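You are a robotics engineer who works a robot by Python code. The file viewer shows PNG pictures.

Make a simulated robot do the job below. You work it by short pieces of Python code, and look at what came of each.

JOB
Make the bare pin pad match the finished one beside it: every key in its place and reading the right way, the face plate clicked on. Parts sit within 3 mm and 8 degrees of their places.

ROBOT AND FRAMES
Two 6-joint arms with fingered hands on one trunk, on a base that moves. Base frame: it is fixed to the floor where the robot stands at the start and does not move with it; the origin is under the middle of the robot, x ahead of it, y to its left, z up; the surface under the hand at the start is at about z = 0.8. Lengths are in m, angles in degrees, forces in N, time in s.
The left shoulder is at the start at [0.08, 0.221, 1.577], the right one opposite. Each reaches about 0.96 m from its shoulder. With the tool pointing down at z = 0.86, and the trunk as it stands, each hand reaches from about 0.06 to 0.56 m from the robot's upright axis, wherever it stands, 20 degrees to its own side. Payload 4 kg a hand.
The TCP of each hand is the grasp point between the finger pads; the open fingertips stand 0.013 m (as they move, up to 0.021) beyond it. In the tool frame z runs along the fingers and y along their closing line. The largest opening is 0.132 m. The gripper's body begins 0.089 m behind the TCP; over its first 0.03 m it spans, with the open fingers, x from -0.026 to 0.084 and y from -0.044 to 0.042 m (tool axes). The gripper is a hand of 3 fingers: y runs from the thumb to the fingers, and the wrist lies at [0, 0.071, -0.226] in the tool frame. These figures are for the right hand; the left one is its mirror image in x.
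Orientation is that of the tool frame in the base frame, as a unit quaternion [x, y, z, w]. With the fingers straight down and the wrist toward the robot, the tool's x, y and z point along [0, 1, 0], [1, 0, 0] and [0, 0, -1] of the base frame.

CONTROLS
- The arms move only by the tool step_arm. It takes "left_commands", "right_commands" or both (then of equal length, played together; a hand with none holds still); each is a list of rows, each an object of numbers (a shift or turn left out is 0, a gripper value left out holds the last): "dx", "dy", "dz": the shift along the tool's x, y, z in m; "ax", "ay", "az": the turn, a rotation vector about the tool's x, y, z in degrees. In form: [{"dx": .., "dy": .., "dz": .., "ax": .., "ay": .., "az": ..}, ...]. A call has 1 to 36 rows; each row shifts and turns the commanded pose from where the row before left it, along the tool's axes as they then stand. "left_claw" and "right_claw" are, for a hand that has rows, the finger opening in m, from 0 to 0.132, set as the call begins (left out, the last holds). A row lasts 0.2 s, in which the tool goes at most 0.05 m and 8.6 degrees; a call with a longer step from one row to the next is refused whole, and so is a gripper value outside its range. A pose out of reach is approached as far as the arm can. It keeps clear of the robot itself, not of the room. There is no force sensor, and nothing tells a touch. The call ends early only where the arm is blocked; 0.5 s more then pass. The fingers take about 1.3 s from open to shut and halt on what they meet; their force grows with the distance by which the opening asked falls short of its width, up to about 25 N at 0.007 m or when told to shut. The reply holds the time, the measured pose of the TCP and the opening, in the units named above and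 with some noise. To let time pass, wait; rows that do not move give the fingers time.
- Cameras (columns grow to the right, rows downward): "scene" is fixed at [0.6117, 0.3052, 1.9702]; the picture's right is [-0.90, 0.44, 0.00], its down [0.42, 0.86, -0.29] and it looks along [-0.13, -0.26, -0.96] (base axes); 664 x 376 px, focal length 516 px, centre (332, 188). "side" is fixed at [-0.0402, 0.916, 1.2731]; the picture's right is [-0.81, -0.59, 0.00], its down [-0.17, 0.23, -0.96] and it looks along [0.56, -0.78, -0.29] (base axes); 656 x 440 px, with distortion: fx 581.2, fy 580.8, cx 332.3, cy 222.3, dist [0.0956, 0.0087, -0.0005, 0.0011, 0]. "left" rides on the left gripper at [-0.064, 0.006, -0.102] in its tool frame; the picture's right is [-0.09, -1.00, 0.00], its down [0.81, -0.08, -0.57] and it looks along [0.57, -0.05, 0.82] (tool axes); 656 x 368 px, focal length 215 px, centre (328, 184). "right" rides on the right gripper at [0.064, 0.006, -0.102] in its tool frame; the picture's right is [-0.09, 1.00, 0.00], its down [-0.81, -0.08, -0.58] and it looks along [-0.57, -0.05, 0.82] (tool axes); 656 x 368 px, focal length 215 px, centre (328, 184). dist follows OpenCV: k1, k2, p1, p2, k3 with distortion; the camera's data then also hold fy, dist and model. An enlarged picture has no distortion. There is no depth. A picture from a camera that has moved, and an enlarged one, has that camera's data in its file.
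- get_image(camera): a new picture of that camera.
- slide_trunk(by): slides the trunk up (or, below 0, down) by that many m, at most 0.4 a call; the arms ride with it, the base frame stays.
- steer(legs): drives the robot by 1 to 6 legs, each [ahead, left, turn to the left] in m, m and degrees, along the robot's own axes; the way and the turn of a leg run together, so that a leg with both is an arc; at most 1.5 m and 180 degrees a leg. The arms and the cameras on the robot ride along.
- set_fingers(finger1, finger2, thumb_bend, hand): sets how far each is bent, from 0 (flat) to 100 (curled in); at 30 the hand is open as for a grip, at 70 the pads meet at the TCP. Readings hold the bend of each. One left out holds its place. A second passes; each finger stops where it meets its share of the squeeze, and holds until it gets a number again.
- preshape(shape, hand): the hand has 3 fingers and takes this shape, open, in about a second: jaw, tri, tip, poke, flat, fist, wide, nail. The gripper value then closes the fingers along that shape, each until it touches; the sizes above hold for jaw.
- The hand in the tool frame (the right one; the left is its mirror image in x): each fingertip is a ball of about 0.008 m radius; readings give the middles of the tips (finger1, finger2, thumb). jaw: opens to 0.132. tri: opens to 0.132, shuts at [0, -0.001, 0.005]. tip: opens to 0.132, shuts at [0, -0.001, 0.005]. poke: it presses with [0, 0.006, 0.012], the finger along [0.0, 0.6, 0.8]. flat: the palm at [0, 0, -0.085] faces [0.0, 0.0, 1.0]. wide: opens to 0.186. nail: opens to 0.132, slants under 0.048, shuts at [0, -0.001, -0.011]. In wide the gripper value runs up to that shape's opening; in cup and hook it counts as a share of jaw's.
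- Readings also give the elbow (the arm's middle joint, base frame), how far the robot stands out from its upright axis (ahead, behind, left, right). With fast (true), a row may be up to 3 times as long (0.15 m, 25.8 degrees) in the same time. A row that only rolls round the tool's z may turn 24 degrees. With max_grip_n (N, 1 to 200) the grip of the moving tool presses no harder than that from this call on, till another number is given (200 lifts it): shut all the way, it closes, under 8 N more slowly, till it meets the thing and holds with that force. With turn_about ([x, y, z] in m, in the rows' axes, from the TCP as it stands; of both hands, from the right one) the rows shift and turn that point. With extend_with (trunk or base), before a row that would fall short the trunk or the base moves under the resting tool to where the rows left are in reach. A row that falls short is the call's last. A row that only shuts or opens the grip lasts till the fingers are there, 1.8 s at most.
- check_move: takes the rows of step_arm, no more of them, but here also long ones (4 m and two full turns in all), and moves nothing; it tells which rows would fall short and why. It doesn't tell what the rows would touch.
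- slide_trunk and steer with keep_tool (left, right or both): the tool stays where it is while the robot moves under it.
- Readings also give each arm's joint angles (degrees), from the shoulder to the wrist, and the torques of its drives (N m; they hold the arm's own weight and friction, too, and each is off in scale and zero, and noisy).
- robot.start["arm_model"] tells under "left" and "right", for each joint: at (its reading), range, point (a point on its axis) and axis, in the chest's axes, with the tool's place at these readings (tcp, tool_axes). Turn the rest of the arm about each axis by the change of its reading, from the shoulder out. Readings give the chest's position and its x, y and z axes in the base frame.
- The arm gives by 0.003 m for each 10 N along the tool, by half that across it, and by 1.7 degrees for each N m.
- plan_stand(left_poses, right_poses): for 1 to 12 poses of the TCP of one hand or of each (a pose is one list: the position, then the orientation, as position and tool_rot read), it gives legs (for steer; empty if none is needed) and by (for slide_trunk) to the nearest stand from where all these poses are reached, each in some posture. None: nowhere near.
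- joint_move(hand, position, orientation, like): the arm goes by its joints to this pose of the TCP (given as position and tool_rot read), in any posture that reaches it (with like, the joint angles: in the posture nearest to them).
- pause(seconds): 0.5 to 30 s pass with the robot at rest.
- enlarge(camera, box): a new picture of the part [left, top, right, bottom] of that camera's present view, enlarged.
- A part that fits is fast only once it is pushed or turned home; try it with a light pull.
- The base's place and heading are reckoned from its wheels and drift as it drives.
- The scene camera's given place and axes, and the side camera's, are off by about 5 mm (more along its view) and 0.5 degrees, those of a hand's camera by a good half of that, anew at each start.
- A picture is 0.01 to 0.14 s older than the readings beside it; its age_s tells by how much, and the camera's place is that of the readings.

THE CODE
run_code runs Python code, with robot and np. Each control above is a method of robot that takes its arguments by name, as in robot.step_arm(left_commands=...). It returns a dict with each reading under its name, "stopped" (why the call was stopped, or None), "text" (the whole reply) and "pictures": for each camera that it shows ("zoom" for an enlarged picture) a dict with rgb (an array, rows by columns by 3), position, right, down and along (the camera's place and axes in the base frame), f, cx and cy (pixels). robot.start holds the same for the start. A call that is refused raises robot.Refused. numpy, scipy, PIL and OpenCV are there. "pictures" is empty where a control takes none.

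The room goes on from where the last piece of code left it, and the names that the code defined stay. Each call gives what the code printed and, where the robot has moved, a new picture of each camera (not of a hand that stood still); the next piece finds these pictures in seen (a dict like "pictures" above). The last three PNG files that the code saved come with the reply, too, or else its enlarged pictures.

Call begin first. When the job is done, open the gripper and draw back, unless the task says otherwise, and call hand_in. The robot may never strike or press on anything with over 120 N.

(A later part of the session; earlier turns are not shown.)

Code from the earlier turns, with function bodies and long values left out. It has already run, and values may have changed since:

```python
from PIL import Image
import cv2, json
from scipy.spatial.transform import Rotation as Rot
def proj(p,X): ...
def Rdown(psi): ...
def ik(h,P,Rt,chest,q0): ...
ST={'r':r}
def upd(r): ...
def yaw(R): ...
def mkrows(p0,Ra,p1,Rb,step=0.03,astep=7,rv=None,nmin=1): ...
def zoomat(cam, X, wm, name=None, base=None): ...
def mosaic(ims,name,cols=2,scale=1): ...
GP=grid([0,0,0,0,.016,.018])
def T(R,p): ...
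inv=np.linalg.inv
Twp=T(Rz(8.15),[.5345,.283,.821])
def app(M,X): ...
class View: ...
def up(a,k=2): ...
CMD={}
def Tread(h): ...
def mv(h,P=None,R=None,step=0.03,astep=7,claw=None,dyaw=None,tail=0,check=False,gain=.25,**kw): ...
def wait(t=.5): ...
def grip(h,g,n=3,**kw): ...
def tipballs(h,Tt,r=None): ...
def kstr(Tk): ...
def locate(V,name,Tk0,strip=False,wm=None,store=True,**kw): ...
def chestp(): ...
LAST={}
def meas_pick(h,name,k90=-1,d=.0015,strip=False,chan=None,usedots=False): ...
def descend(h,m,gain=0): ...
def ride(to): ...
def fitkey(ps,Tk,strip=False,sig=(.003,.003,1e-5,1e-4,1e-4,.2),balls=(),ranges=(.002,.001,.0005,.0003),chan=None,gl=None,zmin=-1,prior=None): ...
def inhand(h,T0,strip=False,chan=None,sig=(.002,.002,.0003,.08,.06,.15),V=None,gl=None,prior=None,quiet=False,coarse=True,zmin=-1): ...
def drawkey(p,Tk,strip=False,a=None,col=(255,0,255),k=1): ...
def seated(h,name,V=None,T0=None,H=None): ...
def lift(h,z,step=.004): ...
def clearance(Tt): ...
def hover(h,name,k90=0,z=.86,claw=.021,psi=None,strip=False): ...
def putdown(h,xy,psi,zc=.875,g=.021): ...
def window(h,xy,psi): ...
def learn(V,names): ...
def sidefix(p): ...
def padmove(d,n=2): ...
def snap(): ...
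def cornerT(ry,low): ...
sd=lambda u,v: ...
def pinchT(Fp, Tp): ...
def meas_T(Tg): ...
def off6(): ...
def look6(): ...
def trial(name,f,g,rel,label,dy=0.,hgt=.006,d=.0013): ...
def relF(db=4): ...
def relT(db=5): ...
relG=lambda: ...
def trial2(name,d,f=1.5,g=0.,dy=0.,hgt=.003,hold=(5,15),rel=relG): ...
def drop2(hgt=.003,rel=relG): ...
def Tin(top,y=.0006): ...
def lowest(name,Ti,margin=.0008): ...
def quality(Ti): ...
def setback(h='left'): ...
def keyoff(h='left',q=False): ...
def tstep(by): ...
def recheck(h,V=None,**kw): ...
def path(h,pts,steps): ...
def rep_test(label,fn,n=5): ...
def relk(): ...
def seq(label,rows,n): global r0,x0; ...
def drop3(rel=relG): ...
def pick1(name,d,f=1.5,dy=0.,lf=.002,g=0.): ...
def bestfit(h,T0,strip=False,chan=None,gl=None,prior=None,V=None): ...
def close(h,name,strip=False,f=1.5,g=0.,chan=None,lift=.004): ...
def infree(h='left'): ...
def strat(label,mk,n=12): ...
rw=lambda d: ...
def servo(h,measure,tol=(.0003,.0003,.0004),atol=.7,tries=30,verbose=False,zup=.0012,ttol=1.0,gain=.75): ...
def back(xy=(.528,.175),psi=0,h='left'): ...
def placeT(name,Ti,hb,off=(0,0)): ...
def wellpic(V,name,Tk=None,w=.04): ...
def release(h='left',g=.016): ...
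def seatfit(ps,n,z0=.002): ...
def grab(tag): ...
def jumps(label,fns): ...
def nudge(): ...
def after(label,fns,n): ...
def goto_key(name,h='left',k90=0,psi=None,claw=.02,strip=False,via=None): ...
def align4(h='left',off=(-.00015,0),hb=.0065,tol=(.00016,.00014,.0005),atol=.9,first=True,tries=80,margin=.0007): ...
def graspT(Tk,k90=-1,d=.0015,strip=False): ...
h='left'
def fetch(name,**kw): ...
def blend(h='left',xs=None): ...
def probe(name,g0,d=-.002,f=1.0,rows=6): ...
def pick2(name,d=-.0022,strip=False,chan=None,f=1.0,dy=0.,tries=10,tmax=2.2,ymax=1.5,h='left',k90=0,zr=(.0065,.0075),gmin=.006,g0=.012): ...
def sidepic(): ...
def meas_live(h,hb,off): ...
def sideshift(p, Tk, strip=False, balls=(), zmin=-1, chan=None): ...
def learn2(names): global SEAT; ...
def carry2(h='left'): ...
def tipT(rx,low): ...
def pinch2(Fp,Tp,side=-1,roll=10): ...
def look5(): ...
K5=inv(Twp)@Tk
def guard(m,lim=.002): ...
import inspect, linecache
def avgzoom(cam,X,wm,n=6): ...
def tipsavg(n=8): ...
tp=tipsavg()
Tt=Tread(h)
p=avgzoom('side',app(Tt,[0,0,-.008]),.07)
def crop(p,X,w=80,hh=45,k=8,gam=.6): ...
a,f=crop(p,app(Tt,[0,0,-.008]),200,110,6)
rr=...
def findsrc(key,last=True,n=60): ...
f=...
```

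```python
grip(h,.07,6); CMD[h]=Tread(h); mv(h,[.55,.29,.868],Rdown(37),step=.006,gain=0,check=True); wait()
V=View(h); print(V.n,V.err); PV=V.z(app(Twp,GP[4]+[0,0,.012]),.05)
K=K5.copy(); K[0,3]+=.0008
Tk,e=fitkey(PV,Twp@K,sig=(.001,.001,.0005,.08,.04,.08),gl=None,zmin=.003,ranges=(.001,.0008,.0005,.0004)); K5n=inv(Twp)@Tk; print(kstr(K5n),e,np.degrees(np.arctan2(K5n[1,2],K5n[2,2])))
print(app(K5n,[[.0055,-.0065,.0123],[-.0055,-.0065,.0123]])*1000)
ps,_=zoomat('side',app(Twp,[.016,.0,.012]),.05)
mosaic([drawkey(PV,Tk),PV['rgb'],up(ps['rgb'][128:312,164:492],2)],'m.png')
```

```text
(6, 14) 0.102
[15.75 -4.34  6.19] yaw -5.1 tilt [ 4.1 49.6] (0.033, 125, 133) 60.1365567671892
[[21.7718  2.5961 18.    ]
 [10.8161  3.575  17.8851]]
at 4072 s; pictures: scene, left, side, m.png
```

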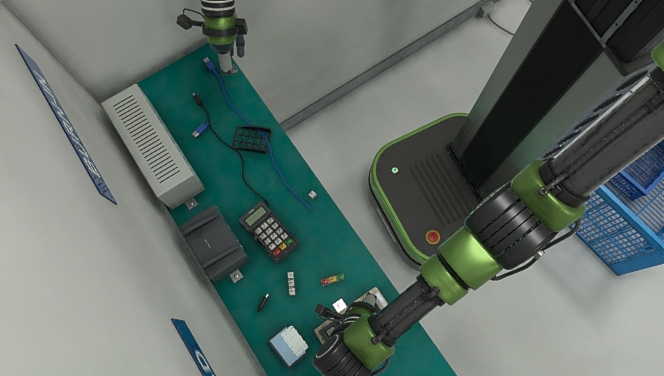

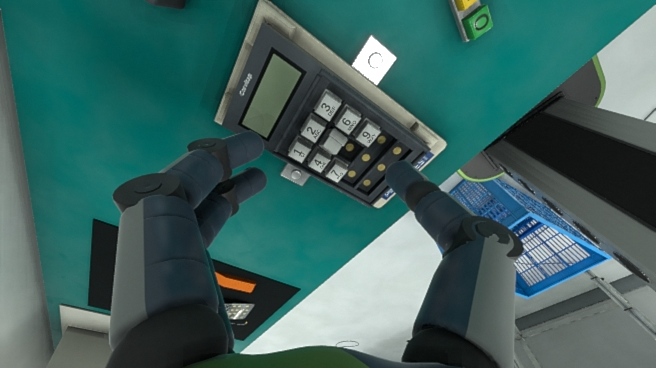

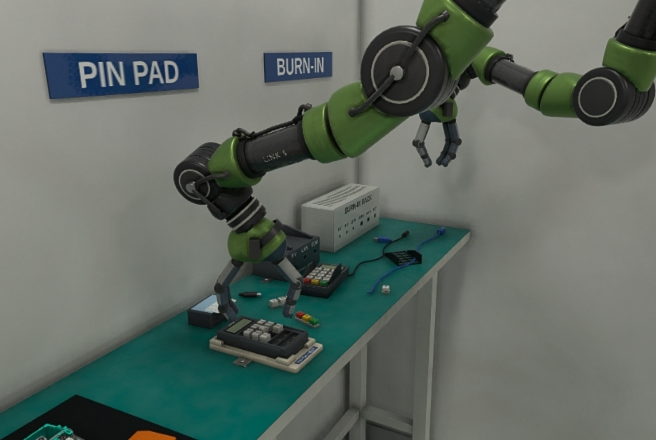

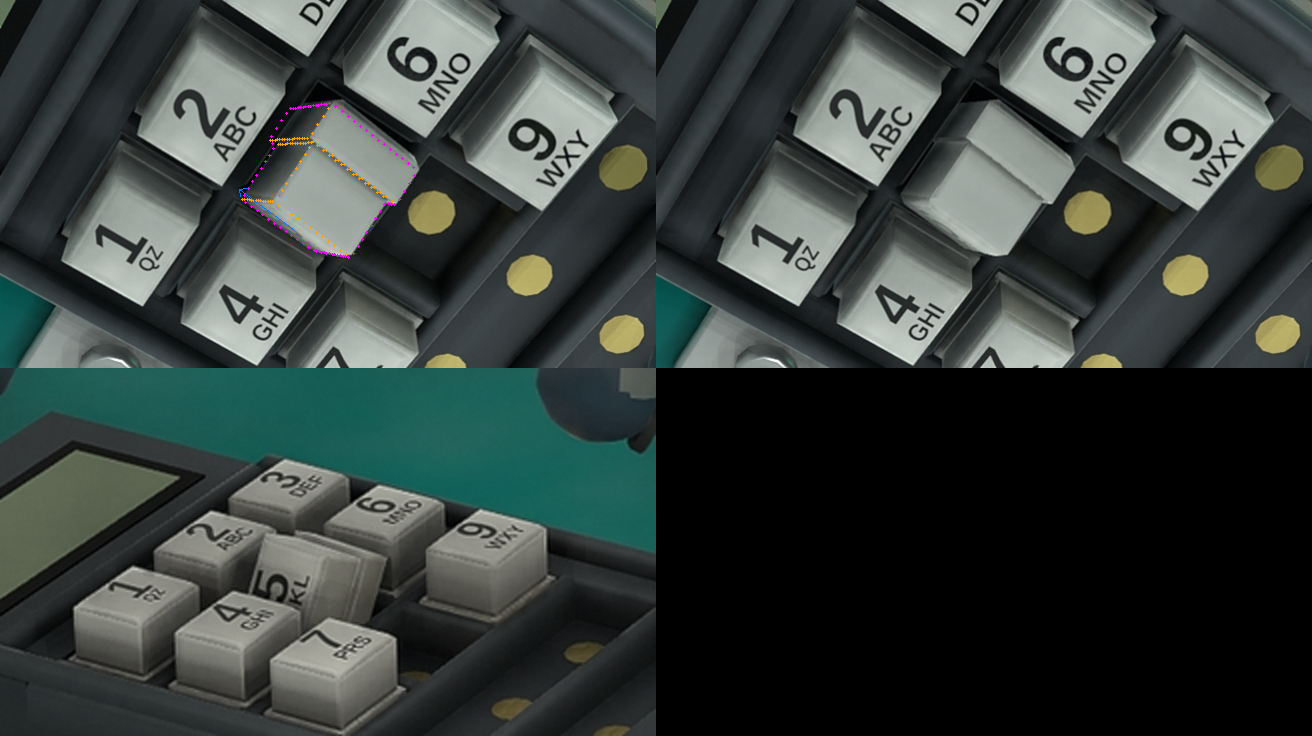

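```python
K5=K5n
def pinchN(Fp,Tp,side=-1,roll=10):
    L=np.linalg.norm(Fp-Tp); w_=np.sqrt(L*L-.012**2-.001**2); Ft=np.array([side*.012,w_/2-.0003,-.0112]); Tt_=np.array([0,-w_/2-.0003,-.0121])
    u=(Ft-Tt_)/np.linalg.norm(Ft-Tt_); w=Twp[:3,:3]@(Fp-Tp)/L
    R_=Rot.align_vectors([w,[0,0,-1]],[u,[0,0,1]],weights=[1e4,1])[0].as_matrix(); R_=Rot.from_rotvec(w*np.radians(roll)).as_matrix()@R_
    G=T(R_,app(Twp,(Fp+Tp)/2)-R_@(Ft+Tt_)/2); M=inv(Twp)@G; f=lambda X:np.round(app(M,np.array(X))*1000,1).tolist()
    print('gap %.4f yaw %.1f'%(w_-.016,yaw(R_)),'z',np.round(M[:3,2],2),'free finger',f(Ft*[-1,1,1]))
    print('  finger nail',f([Ft+[x,-.0055+abs(x)*.25,.0087] for x in(-.004,0,.004)]),'rear',f([Ft+[x,.003,.0087] for x in(-.004,.004)]))
    print('  thumb nail',f([Tt_+[x,.0015-abs(x)*.25,.0105] for x in(-.004,0,.004)]),'thumb link',f([Tt_+s*np.array([0,-.73,-.68]) for s in(.008,.016)]))
    return G
for ro in (0,6,12,18):
    print(ro); Gp=pinchN(np.array([.0254,.0002,.0252]),np.array([.0024,.003,.0165]),-1,ro)
```

```text
0
gap 0.0056 yaw 32.2 z [ 0.38 -0.05 -0.92] free finger [17.3, 22.3, 20.7]
  finger nail [[26.2, -5.6, 16.4], [24.0, -2.3, 15.3], [23.5, 1.8, 14.9]] rear [[32.7, -2.7, 18.9], [29.9, 4.6, 17.4]]
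  thumb nail [[8.2, -1.0, 7.7], [7.7, 3.1, 7.3], [5.5, 6.4, 6.2]] thumb link [[-4.7, 1.0, 19.6], [-11.8, -1.0, 22.6]]
6
gap 0.0056 yaw 32.5 z [ 0.39  0.06 -0.92] free finger [16.5, 22.4, 22.8]
  finger nail [[26.5, -4.7, 15.9], [24.2, -1.4, 15.1], [23.5, 2.7, 15.1]] rear [[32.8, -1.9, 18.8], [29.9, 5.5, 18.0]]
  thumb nail [[8.4, 0.1, 7.5], [7.8, 4.2, 7.4], [5.5, 7.5, 6.7]] thumb link [[-4.7, 0.5, 19.2], [-11.7, -2.1, 22.0]]
12
gap 0.0056 yaw 32.4 z [ 0.4   0.16 -0.9 ] free finger [15.7, 22.1, 24.8]
  finger nail [[26.8, -3.7, 15.5], [24.4, -0.4, 15.0], [23.6, 3.6, 15.3]] rear [[33.0, -0.9, 18.7], [29.7, 6.4, 18.6]]
  thumb nail [[8.6, 1.2, 7.3], [7.8, 5.2, 7.7], [5.4, 8.5, 7.2]] thumb link [[-4.6, -0.0, 18.9], [-11.6, -3.1, 21.3]]
18
gap 0.0056 yaw 32.1 z [ 0.4   0.26 -0.88] free finger [14.9, 21.7, 26.8]
  finger nail [[27.0, -2.7, 15.2], [24.5, 0.5, 15.0], [23.5, 4.5, 15.7]] rear [[33.1, -0.0, 18.7], [29.6, 7.1, 19.3]]
  thumb nail [[8.8, 2.3, 7.3], [7.8, 6.3, 8.0], [5.3, 9.5, 7.8]] thumb link [[-4.5, -0.5, 18.5], [-11.4, -4.0, 20.5]]
at 4072 s; pictures: none, as the robot has not moved
```

```python
Gp=pinchN(np.array([.0242,.0002,.0255]),np.array([.0025,.0033,.0172]),-1,14)
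lift(h,.875,.006); grip(h,.012,6); wait()
Gh=Gp.copy(); Gh[2,3]+=.02; V=View(h); D=Gh@inv(V.Tt); Cn=D@Tread(h); print(Cn[:3,3],V.n); CMD[h]=Tread(h)
mv(h,np.r_[Cn[:2,3],max(Cn[2,3],.862)],Cn[:3,:3],step=.006,astep=3,gain=0,check=True); wait()
grip(h,.0085,5,max_grip_n=3); wait(); print(ST['r']['left_fingertips'],ST['r']['left_finger_gap'])
Gh=Gp.copy(); Gh[2,3]+=.007; descend(h,meas_T(Gh)); ims=look5(); mosaic(ims,'m.png')
```

```text
gap 0.0041 yaw 33.2 z [ 0.41  0.19 -0.89] free finger [14.1, 22.0, 25.4]
  finger nail [[25.8, -3.5, 15.7], [23.3, -0.3, 15.3], [22.4, 3.7, 15.7]] rear [[31.9, -0.7, 19.1], [28.5, 6.6, 19.1]]
  thumb nail [[8.9, 1.8, 8.1], [8.0, 5.8, 8.5], [5.5, 9.1, 8.0]] thumb link [[-4.5, 0.1, 19.4], [-11.4, -3.1, 21.7]]
[0.5482 0.2932 0.8509] (3, 12)
[[-0.0124, 0.0119, -0.0111], [0.0118, 0.0118, -0.0123], [-0.0007, -0.0131, -0.012]] 0.0088
off [-0.08 -0.1   7.08] (1, 10) 0.1 tips [[26.2, 0.6, 33.4], [15.3, 22.2, 34.4], [0.6, 1.4, 23.0]] 0.0088
at 4083 s; pictures: scene, left, side, m.png
```

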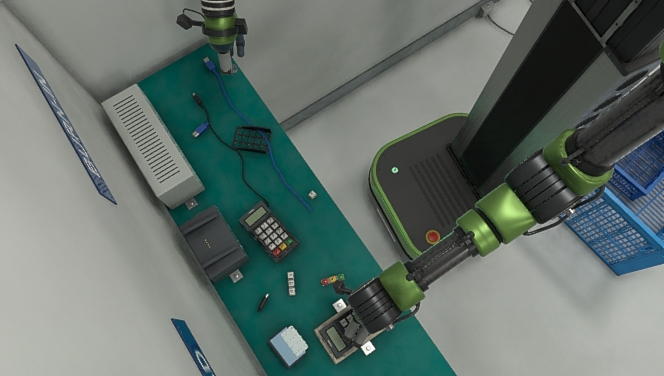

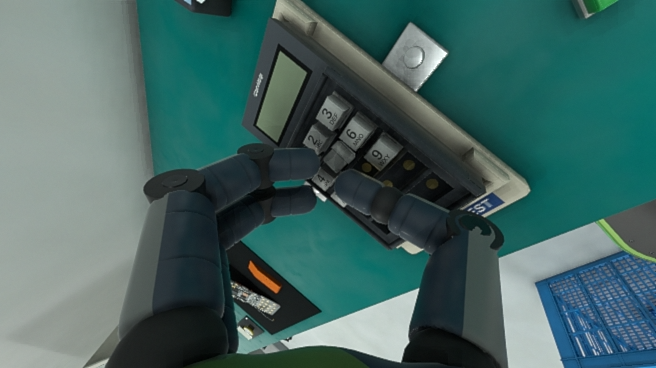

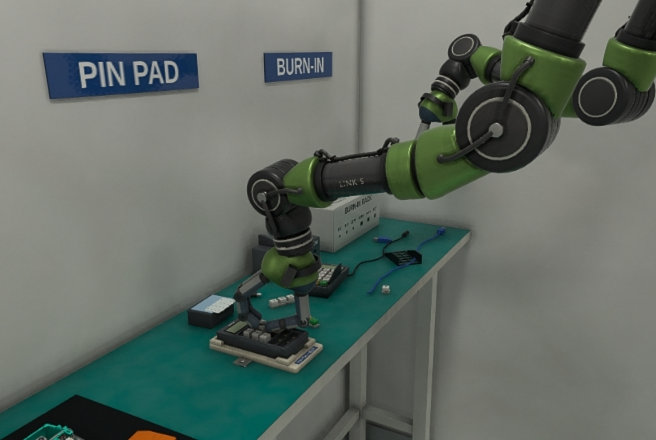

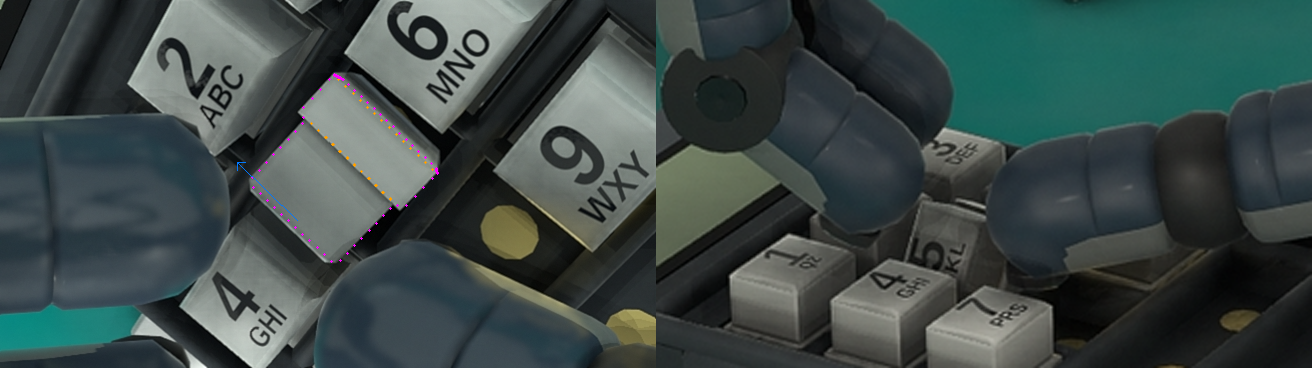

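```python
Gh=Gp.copy(); Gh[2,3]+=.0025; descend(h,meas_T(Gh)); print(servo(h,guard(meas_T(Gh),.003),tol=(.0003,.0003,.0006),tries=40)); ims=look5()
e=LAST['eoff']; CMD[h]=Tread(h); padmove(-e+[0,0,.0002],2); ims+=look5(); mosaic(ims,'m.png')
```

```text
True
off [-0.11  0.05  2.12] (0, 6) 0.2 tips [[26.2, 0.7, 28.4], [15.3, 22.3, 29.5], [0.6, 1.5, 18.1]] 0.0088
off [-0.63 -0.25 -0.23] (0, 6) 0.23 tips [[25.7, 0.5, 26.1], [14.7, 22.1, 27.1], [0.1, 1.3, 15.7]] 0.0087
at 4112 s; pictures: scene, left, side, m.png
```

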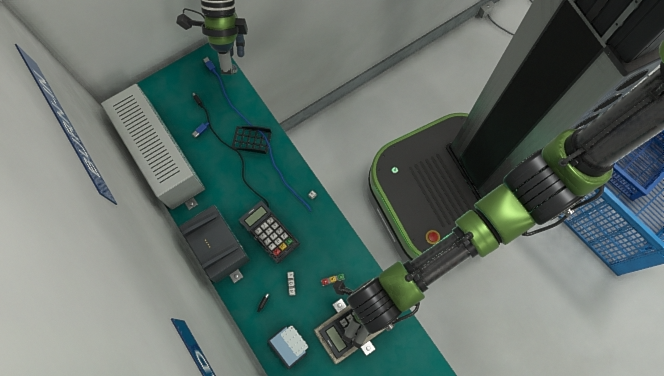

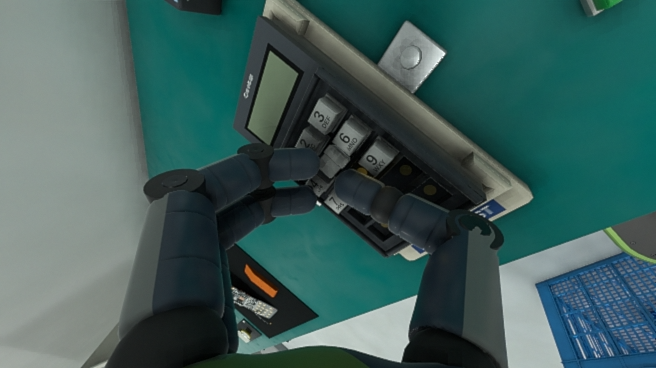

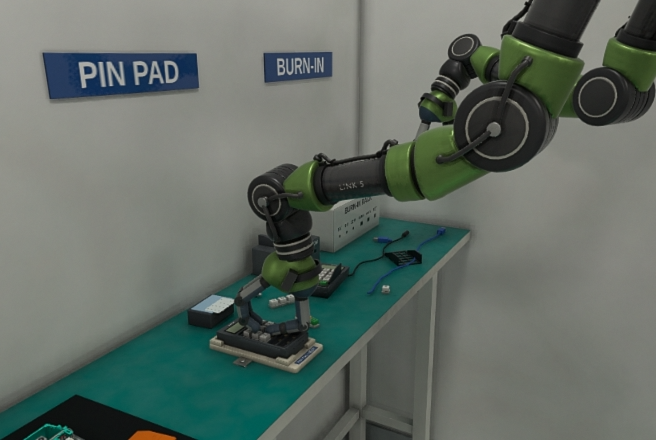

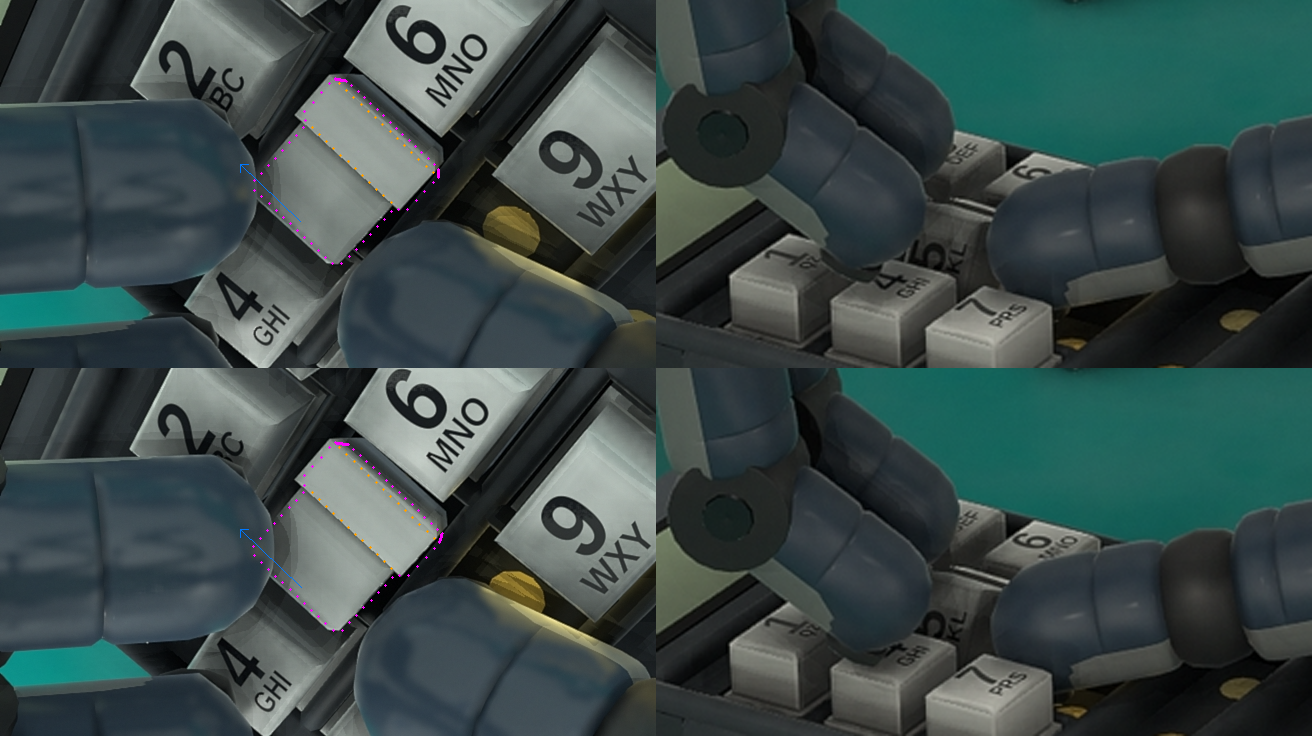

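```python
grip(h,.0,7,max_grip_n=3); wait(); ims=look5()
CMD[h]=Tread(h); padmove([0,0,.003],3); ims+=look5(); mosaic(ims,'m.png')
```

```text
off [-1.1  -0.13  0.16] (0, 6) 0.23 tips [[24.1, 0.7, 26.5], [10.3, 20.6, 25.7], [3.2, 3.4, 17.6]] 0.0021
off [-1.44  0.6   2.35] (0, 8) 0.15 tips [[23.4, 1.4, 27.3], [9.9, 21.4, 27.9], [2.1, 5.1, 21.1]] 0.0007
at 4116 s; pictures: scene, left, side, m.png
```

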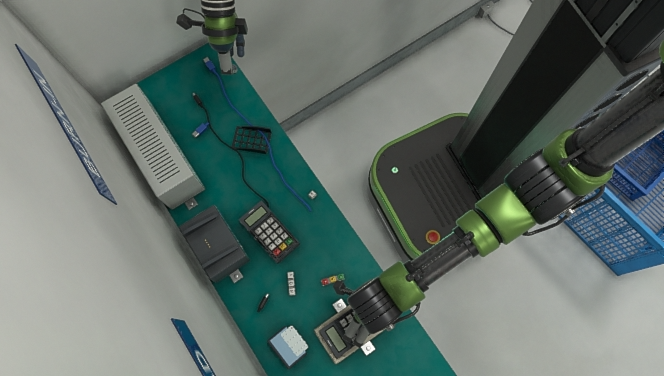

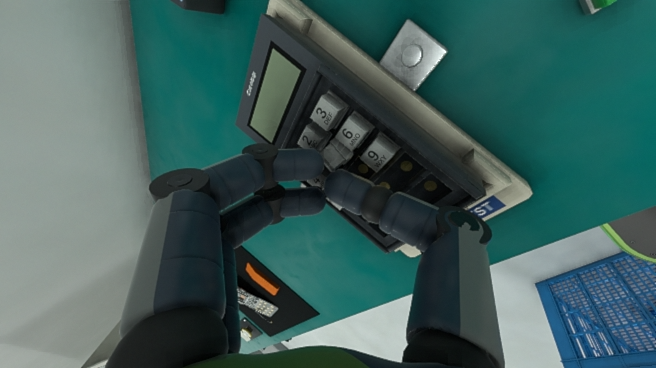

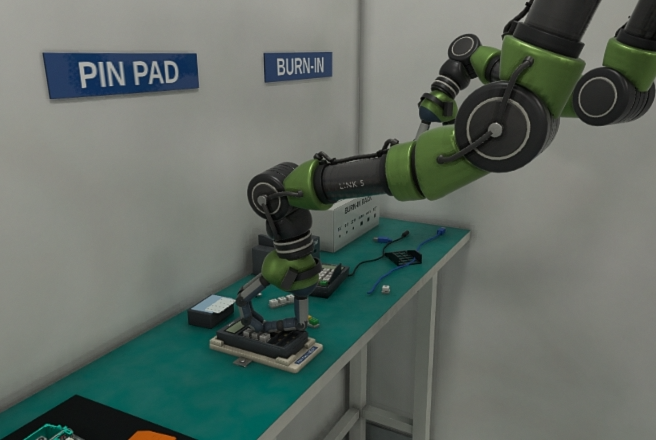

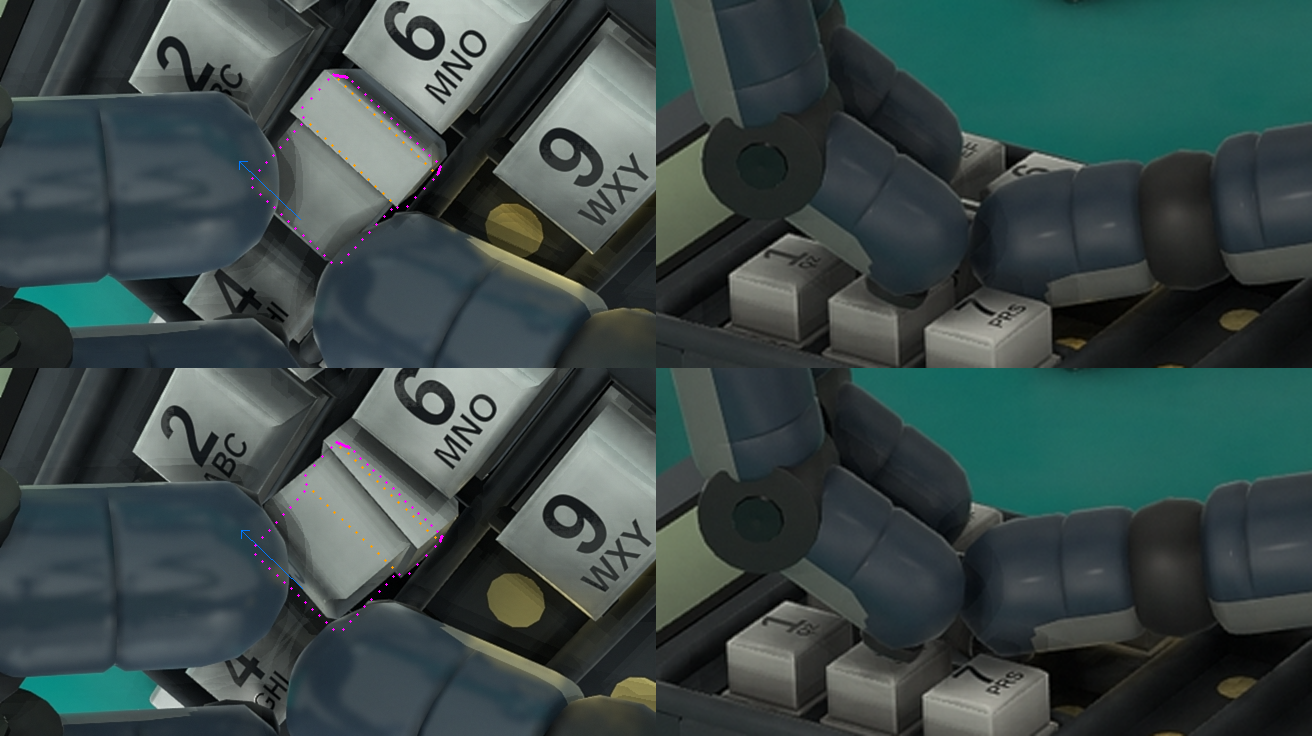

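```python
grip(h,.009,4); CMD[h]=Tread(h); padmove([0,0,.02],4); grip(h,.07,6,max_grip_n=200)
CMD[h]=Tread(h); mv(h,[.55,.29,.868],Rdown(37),step=.006,astep=4,gain=0,check=True); wait()
V=View(h); print(V.n,V.err); PV=V.z(app(Twp,GP[4]+[0,0,.012]),.05)
ps,_=zoomat('side',app(Twp,[.016,.0,.012]),.05)
res=[]
for ang in (35,40,45,50,55):
  for y0 in (-.002,0,.002):
    R_=Rot.from_rotvec([-np.radians(ang),0,0]).as_matrix(); K=T(R_,np.array([.016,y0,0])-R_@[0,.00735,0])
    Tk,e=fitkey(PV,Twp@K,sig=(.002,.002,.0007,.15,.08,.1),gl=None,zmin=.003,ranges=(.0015,.0008,.0005,.0004)); res.append((e[1]/e[2],e,inv(Twp)@Tk))
res.sort(key=lambda r:-r[0])
for r in res[:4]: print(r[1],kstr(r[2]),np.degrees(np.arctan2(r[2][1,2],r[2][2,2])))
K5n=res[0][2]; print(app(K5n,[[.0055,-.0065,.0123],[-.0055,-.0065,.0123],[0,.00735,0]])*1000)
mosaic([drawkey(PV,Twp@K5n),PV['rgb'],up(ps['rgb'][128:312,164:492],2)],'m.png')
```

```text
(6, 14) 0.165
(0.033, 124, 130) [15.53 -5.06  4.08] yaw -5.1 tilt [ 3.4 38.3] 41.994910938695845
(0.03, 124, 131) [15.38 -4.83  3.5 ] yaw -5.4 tilt [ 3.4 38. ] 41.692986485883544
(0.032, 124, 131) [15.46 -4.95  3.79] yaw -5.3 tilt [ 3.4 38.1] 41.83441461234053
(0.029, 124, 131) [15.3  -4.69  3.14] yaw -5.5 tilt [ 3.3 38. ] 41.682535068543295
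[[21.3211 -2.1382 17.5597]
 [10.3647 -1.1597 17.5647]
 [16.0148  0.3709 -0.8498]]
at 4125 s; pictures: scene, left, side, m.png
```

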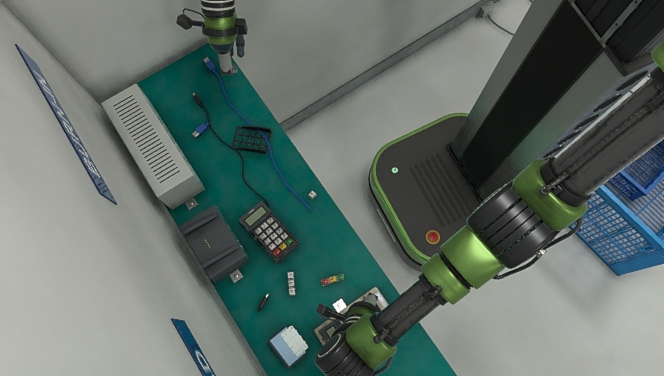

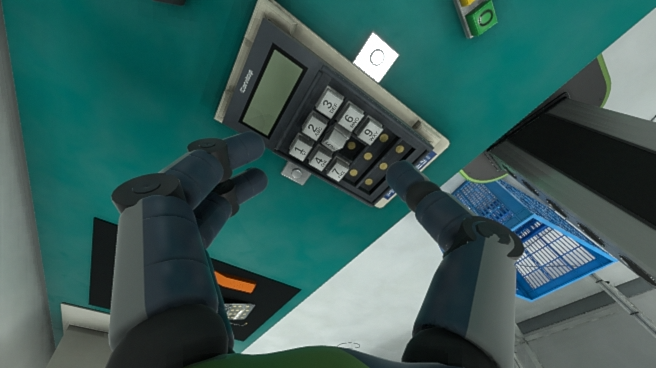

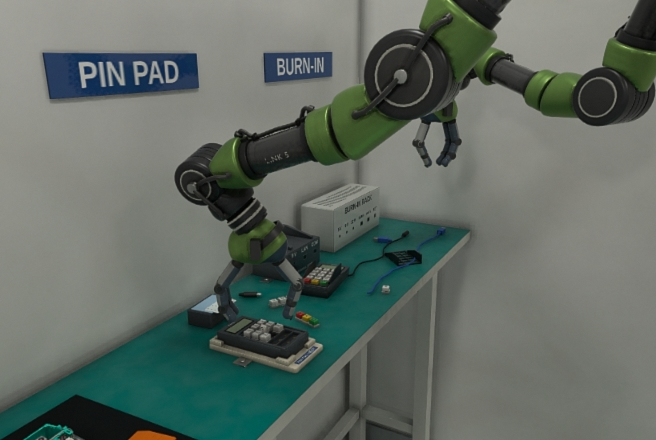

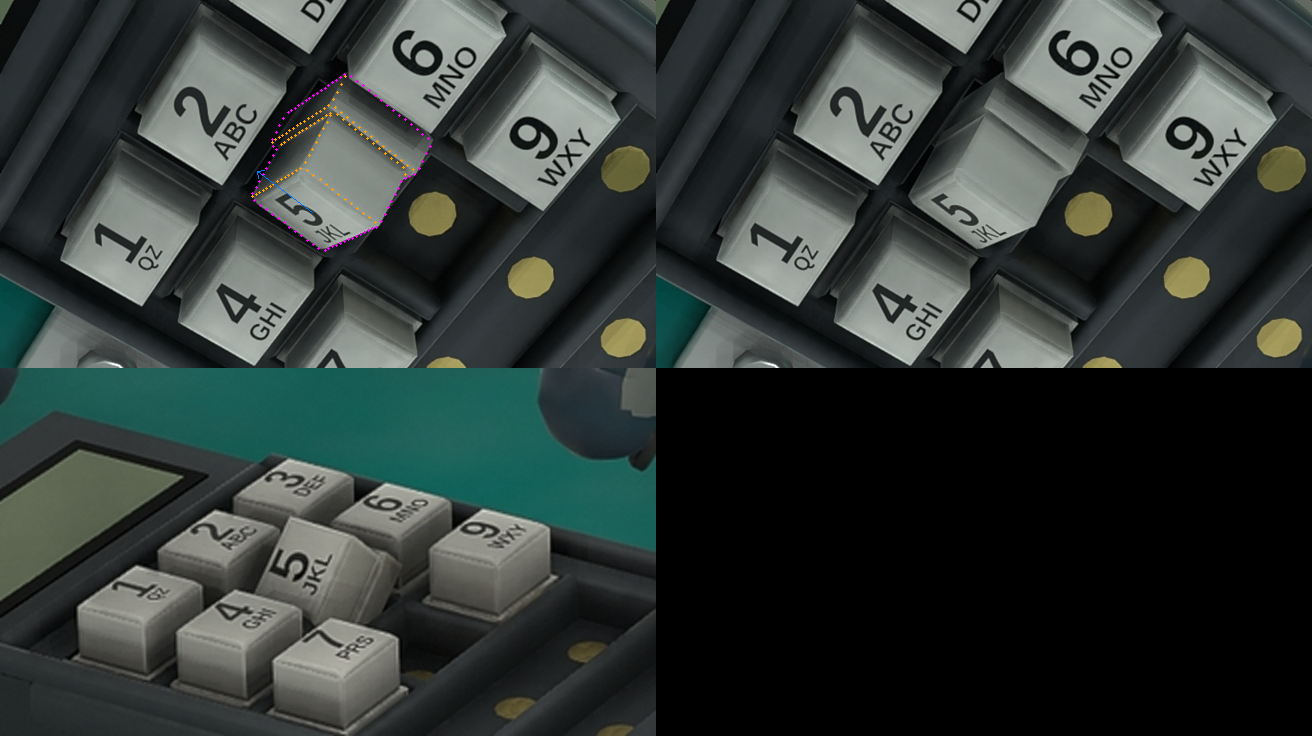

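```python
K5=K5n.copy(); cam=app(inv(Twp),PV['position']); ray=K5[:3,3]-cam; K5[:3,3]+=ray*(.00055/ray[2]); print(app(K5,[[.0055,-.0065,.0123],[-.0055,-.0065,.0123],[0,.00735,0]])*1000)
lift(h,.885,.006); ims=[]
def sf(**kw):
    r=upd(robot.set_fingers(hand='left',**kw)); return r
for shp in ('nail','tip'):
    upd(robot.preshape(shape=shp,hand='left'))
    for b in (64,70,74,78,84):
        sf(finger1=b,finger2=b,thumb_bend=55); wait(); r=ST['r']; print(shp,b,r['left_shape'],r['left_bend'],np.round(np.array(r['left_fingertips'])*1000,1).tolist(),r['left_finger_gap'])
        if shp=='tip' or b==70:
            p,_=zoomat('side',app(Tread(h),[0,0,-.008]),.07); ims.append(p['rgb'][36:404])
mosaic(ims,'m.png')
```

```text
[[21.4641 -2.2984 18.1097]
 [10.5077 -1.3199 18.1147]
 [16.1578  0.2107 -0.2998]]
nail 64 fingers [64.0, 64.0, 55.0] [[-12.0, 17.9, 5.9], [12.0, 17.6, 5.2], [0.3, -34.5, 4.1]] 0.038
nail 70 fingers [70.0, 70.0, 55.0] [[-11.7, 8.1, 6.2], [12.1, 7.9, 5.5], [0.3, -34.5, 4.1]] 0.0287
nail 74 fingers [74.0, 74.0, 55.0] [[-12.4, 1.0, 0.6], [11.5, 0.8, 0.5], [0.3, -34.5, 4.1]] 0.0225
nail 78 fingers [78.0, 78.0, 55.0] [[-12.4, -4.9, -4.8], [11.9, -5.1, -5.0], [0.3, -34.5, 4.1]] 0.0175
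nail 84 fingers [84.0, 84.0, 55.0] [[-12.1, -12.7, -15.3], [12.4, -12.7, -15.2], [0.3, -34.5, 4.1]] 0.0158
tip 64 fingers [64.0, 64.0, 55.0] [[-12.3, 18.2, 5.2], [11.5, 18.4, 5.0], [-0.4, -33.7, 3.9]] 0.0385
tip 70 fingers [70.0, 70.0, 55.0] [[-11.0, 7.9, 4.8], [11.8, 8.1, 4.0], [-0.4, -33.7, 3.9]] 0.0289
tip 74 fingers [74.0, 74.0, 55.0] [[-12.3, 0.6, 0.0], [12.0, 1.4, 0.7], [-0.4, -33.7, 3.9]] 0.0228
tip 78 fingers [78.0, 78.0, 55.0] [[-12.0, -4.9, -5.1], [12.2, -4.2, -4.6], [-0.4, -33.7, 3.9]] 0.0177
tip 84 fingers [84.0, 84.0, 55.0] [[-12.7, -13.8, -14.7], [12.6, -13.2, -14.4], [-0.4, -33.7, 3.9]] 0.0155
at 4143 s; pictures: scene, left, side, m.png
```

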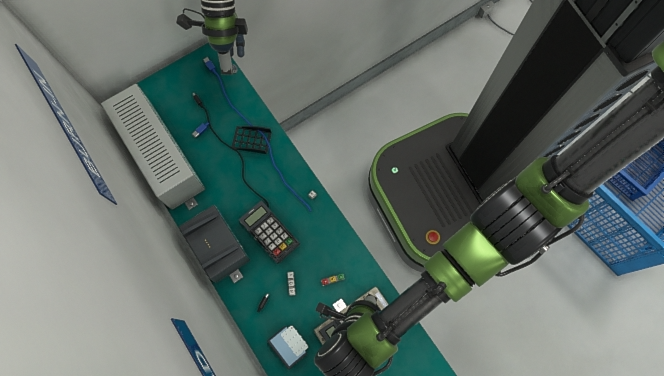

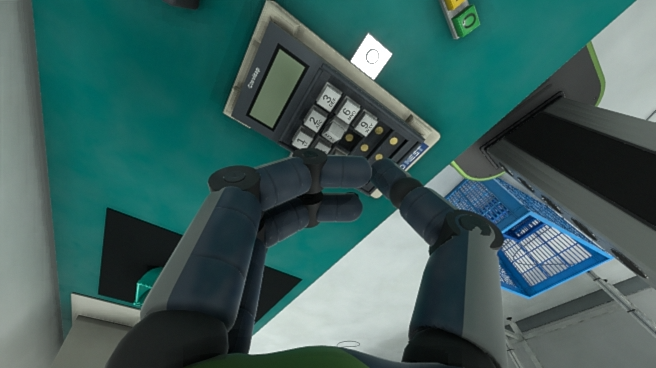

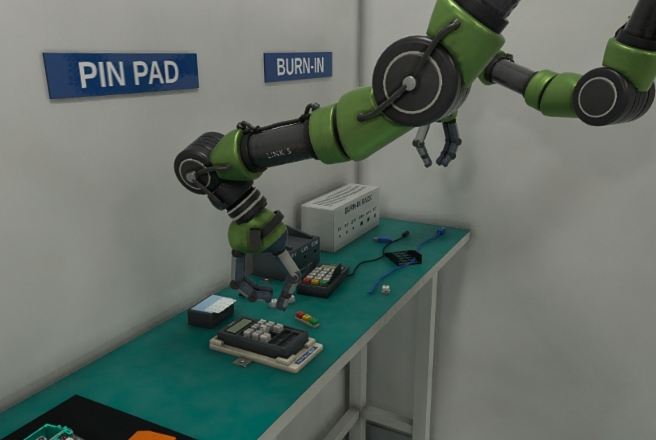

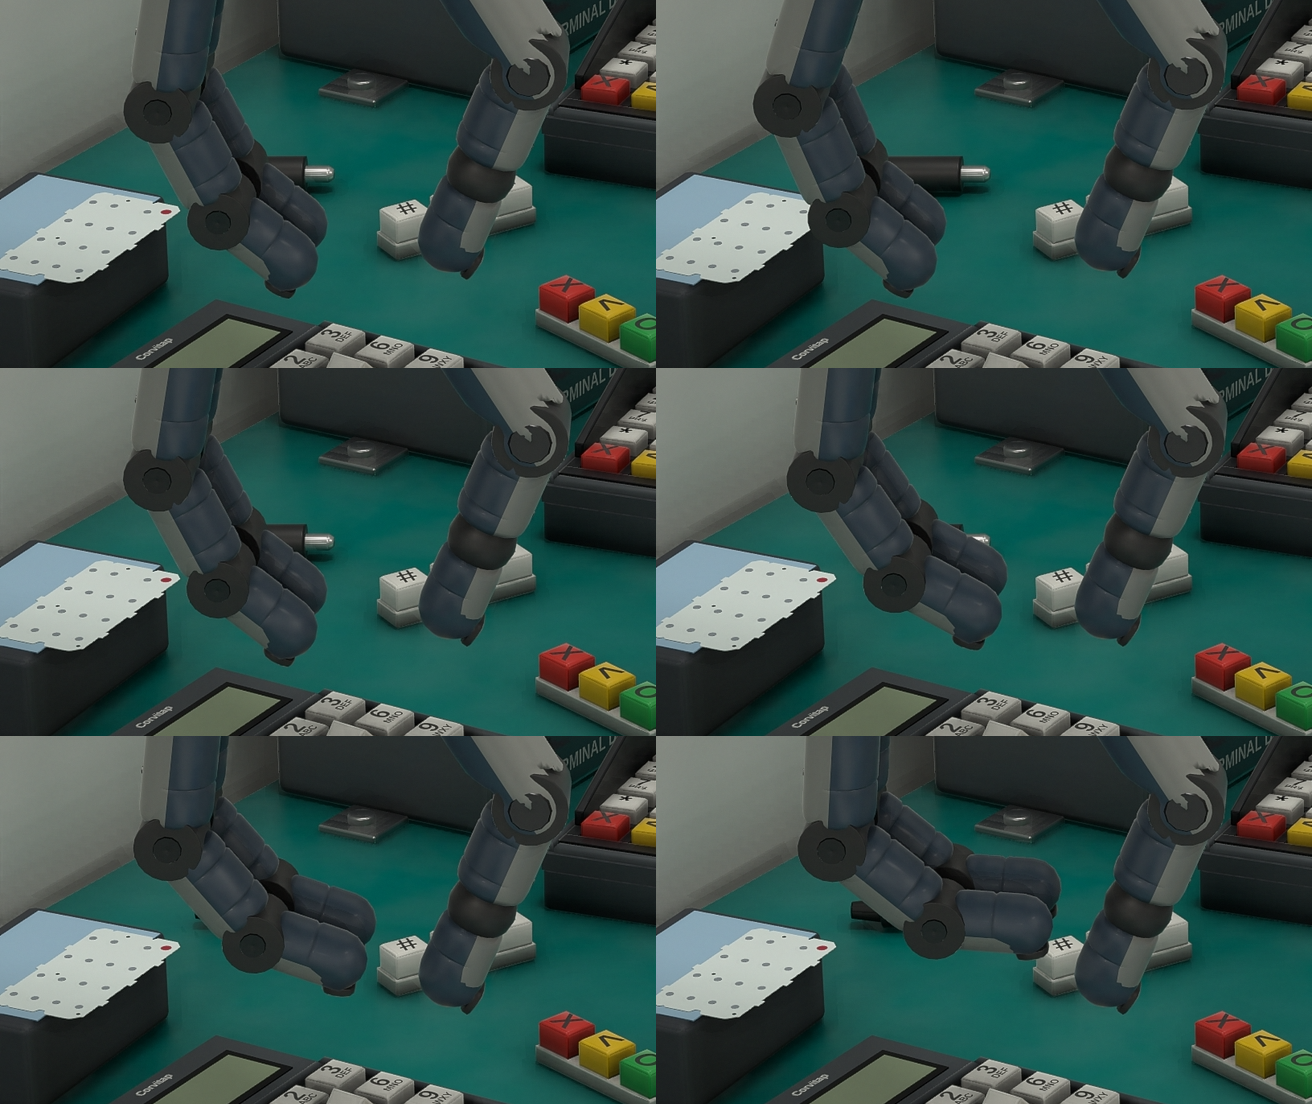

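```python
sf(finger1=78.5,finger2=93,thumb_bend=56.7); wait(); print(np.array(ST['r']['left_fingertips'])*1000)
def pinchG(Fp,Tp,Fy=-.0055,Fz=-.0057,Tz=.004,side=-1,roll=0):
    L=np.linalg.norm(Fp-Tp); w_=np.sqrt(L*L-.012**2-(Fz-Tz)**2); Ft=np.array([side*.012,Fy,Fz]); Tt_=np.array([0,Fy-w_,Tz])
    u=(Ft-Tt_)/L; w=Twp[:3,:3]@(Fp-Tp)/L
    R_=Rot.align_vectors([w,[0,0,-1]],[u,[0,0,1]],weights=[1e4,1])[0].as_matrix(); R_=Rot.from_rotvec(w*np.radians(roll)).as_matrix()@R_
    G=T(R_,app(Twp,(Fp+Tp)/2)-R_@(Ft+Tt_)/2); print('thumb y %.1f bend %.1f yaw %.1f'%(Tt_[1]*1000,55+(Tt_[1]*1000+34.1)/1.67,yaw(R_)),'z',np.round((inv(Twp)@G)[:3,2],2),'tcp',G[:3,3]); return G
Gp=pinchG(np.array([.0275,-.0028,.0230]),np.array([.0019,-.0006,.0150]),roll=2)
Gh=Gp.copy(); Gh[2,3]+=.025; V=View(h); D=Gh@inv(V.Tt); Cn=D@Tread(h); print(Cn[:3,3],V.n); CMD[h]=Tread(h)
print(window(h,Gp[:2,3],yaw(Gp[:3,:3])),chestp()[2]-Gp[2,3])
print(robot.check_move(left_commands=mkrows(CMD[h][:3,3],CMD[h][:3,:3],Cn[:3,3]-[0,0,.025],Cn[:3,:3]))['text'][:400])
```

```text
[[-12.3  -4.9  -4.8]
 [ 12.3 -19.8 -31.1]
 [  0.1 -31.8   3.4]]
thumb y -27.5 bend 58.9 yaw 32.5 z [-0.06  0.04 -1.  ] tcp [0.5599 0.2974 0.8388]
[0.5598 0.2965 0.8632] (3, 11)
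(0.65, 0.68) 0.7071848844798577
left hand would fall short: row 2 (row 2: the arm is stretched; short by 0.018 m and 2.0 degrees; the last pose is in reach with the trunk moved by -0.05 m; with extend_with the robot looks for a place from which the rows are in reach)
left fingertips at the last pose, as now bent (base frame): [[0.561, 0.283, 0.844], [0.537, 0.294, 0.872], [0.531, 0.279, 0.837]]
at 4144 s; pictures: scene, side, 12624_zoom.png, 12625_zoom.png
```

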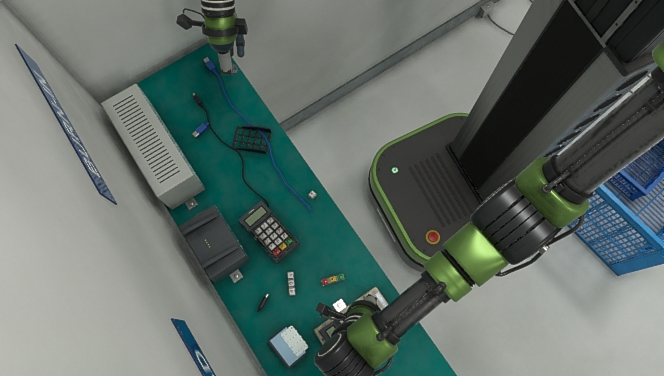

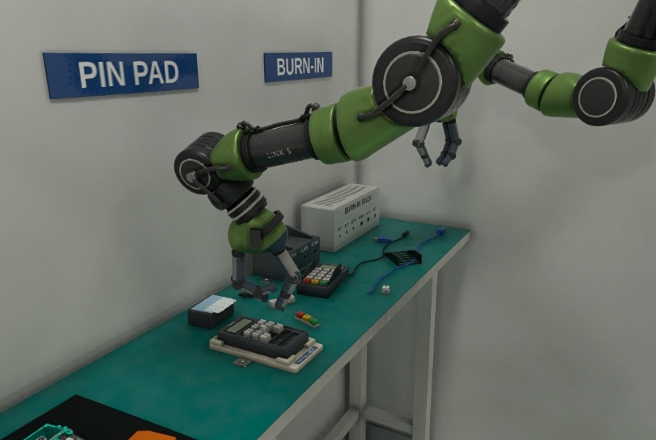

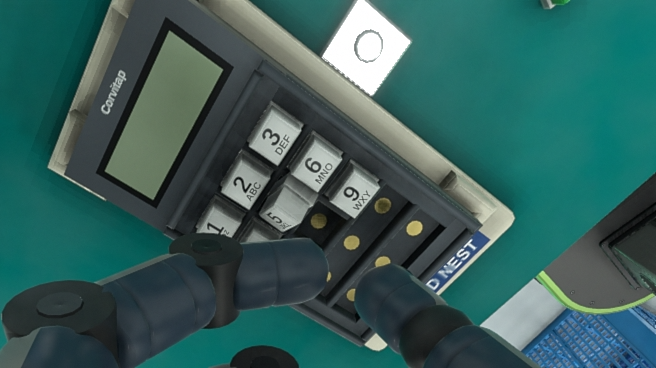

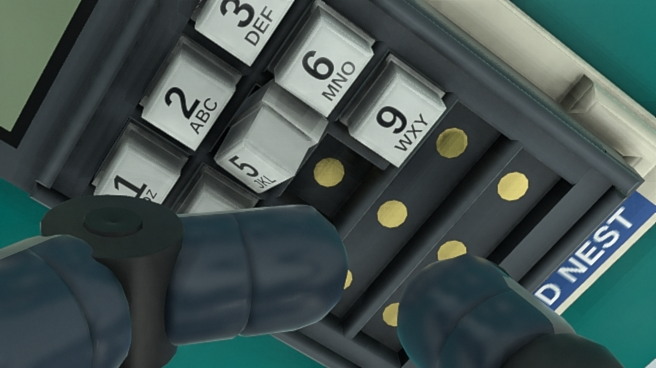

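```python
Gp=pinchG(np.array([.0275,-.0028,.0231]),np.array([.0019,-.0006,.0146]),Fy=-.0053,Fz=-.0053,roll=2)
q0=ST['r']['left_joint angles']
for dz in (.65,.66,.665,.67,.675,.68):
    q,e=ik(h,Gp[:3,3],Gp[:3,:3],np.r_[chestp()[:2],Gp[2,3]+dz],q0); print(dz,np.round(q,1),round(e,4))
```

```text
thumb y -27.7 bend 58.8 yaw 32.1 z [-0.03  0.04 -1.  ] tcp [0.5601 0.2973 0.8393]
0.65 [  11.2   34.2    0.    38.3   12.5 -111.6   22.3] 0.0
0.66 [  11.2   35.8    0.    33.6   12.2 -108.5   21.6] 0.0
0.665 [  11.2   36.8    0.    30.8   12.1 -106.8   21.2] 0.0
0.67 [  11.2   38.1    0.    27.4   12.  -104.7   20.7] 0.0
0.675 [  11.2   39.9    0.    23.1   11.9 -102.2   20.2] 0.0
0.68 [ 11.2  43.6   0.   14.5  11.7 -97.5  19.2] 0.0
at 4144 s; pictures: none, as the robot has not moved
```

```python
Gh=Gp.copy(); Gh[2,3]=.889; V=View(h); Cn=Gh@inv(V.Tt)@Tread(h); CMD[h]=Tread(h); mv(h,Cn[:3,3],Cn[:3,:3],step=.006,astep=3,gain=0,check=True); wait()
ride(1.509); wait(); CMD[h]=Tread(h); ims=look5()
Gh=Gp.copy(); Gh[2,3]+=.007; descend(h,meas_T(Gh)); ims+=look5(); mosaic(ims,'m.png')
```

```text
off [-0.95 -0.06 12.35] (2, 9) 0.16 tips [[27.1, -3.0, 34.9], [4.2, 12.3, 62.5], [-2.8, -2.4, 27.6]] 0.0155
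off [-0.21  1.17  6.76] (1, 7) 0.17 tips [[27.7, -1.7, 29.4], [4.9, 14.0, 56.8], [-2.1, -0.9, 22.0]] 0.0155
at 4150 s; pictures: scene, right, left, side, m.png
```

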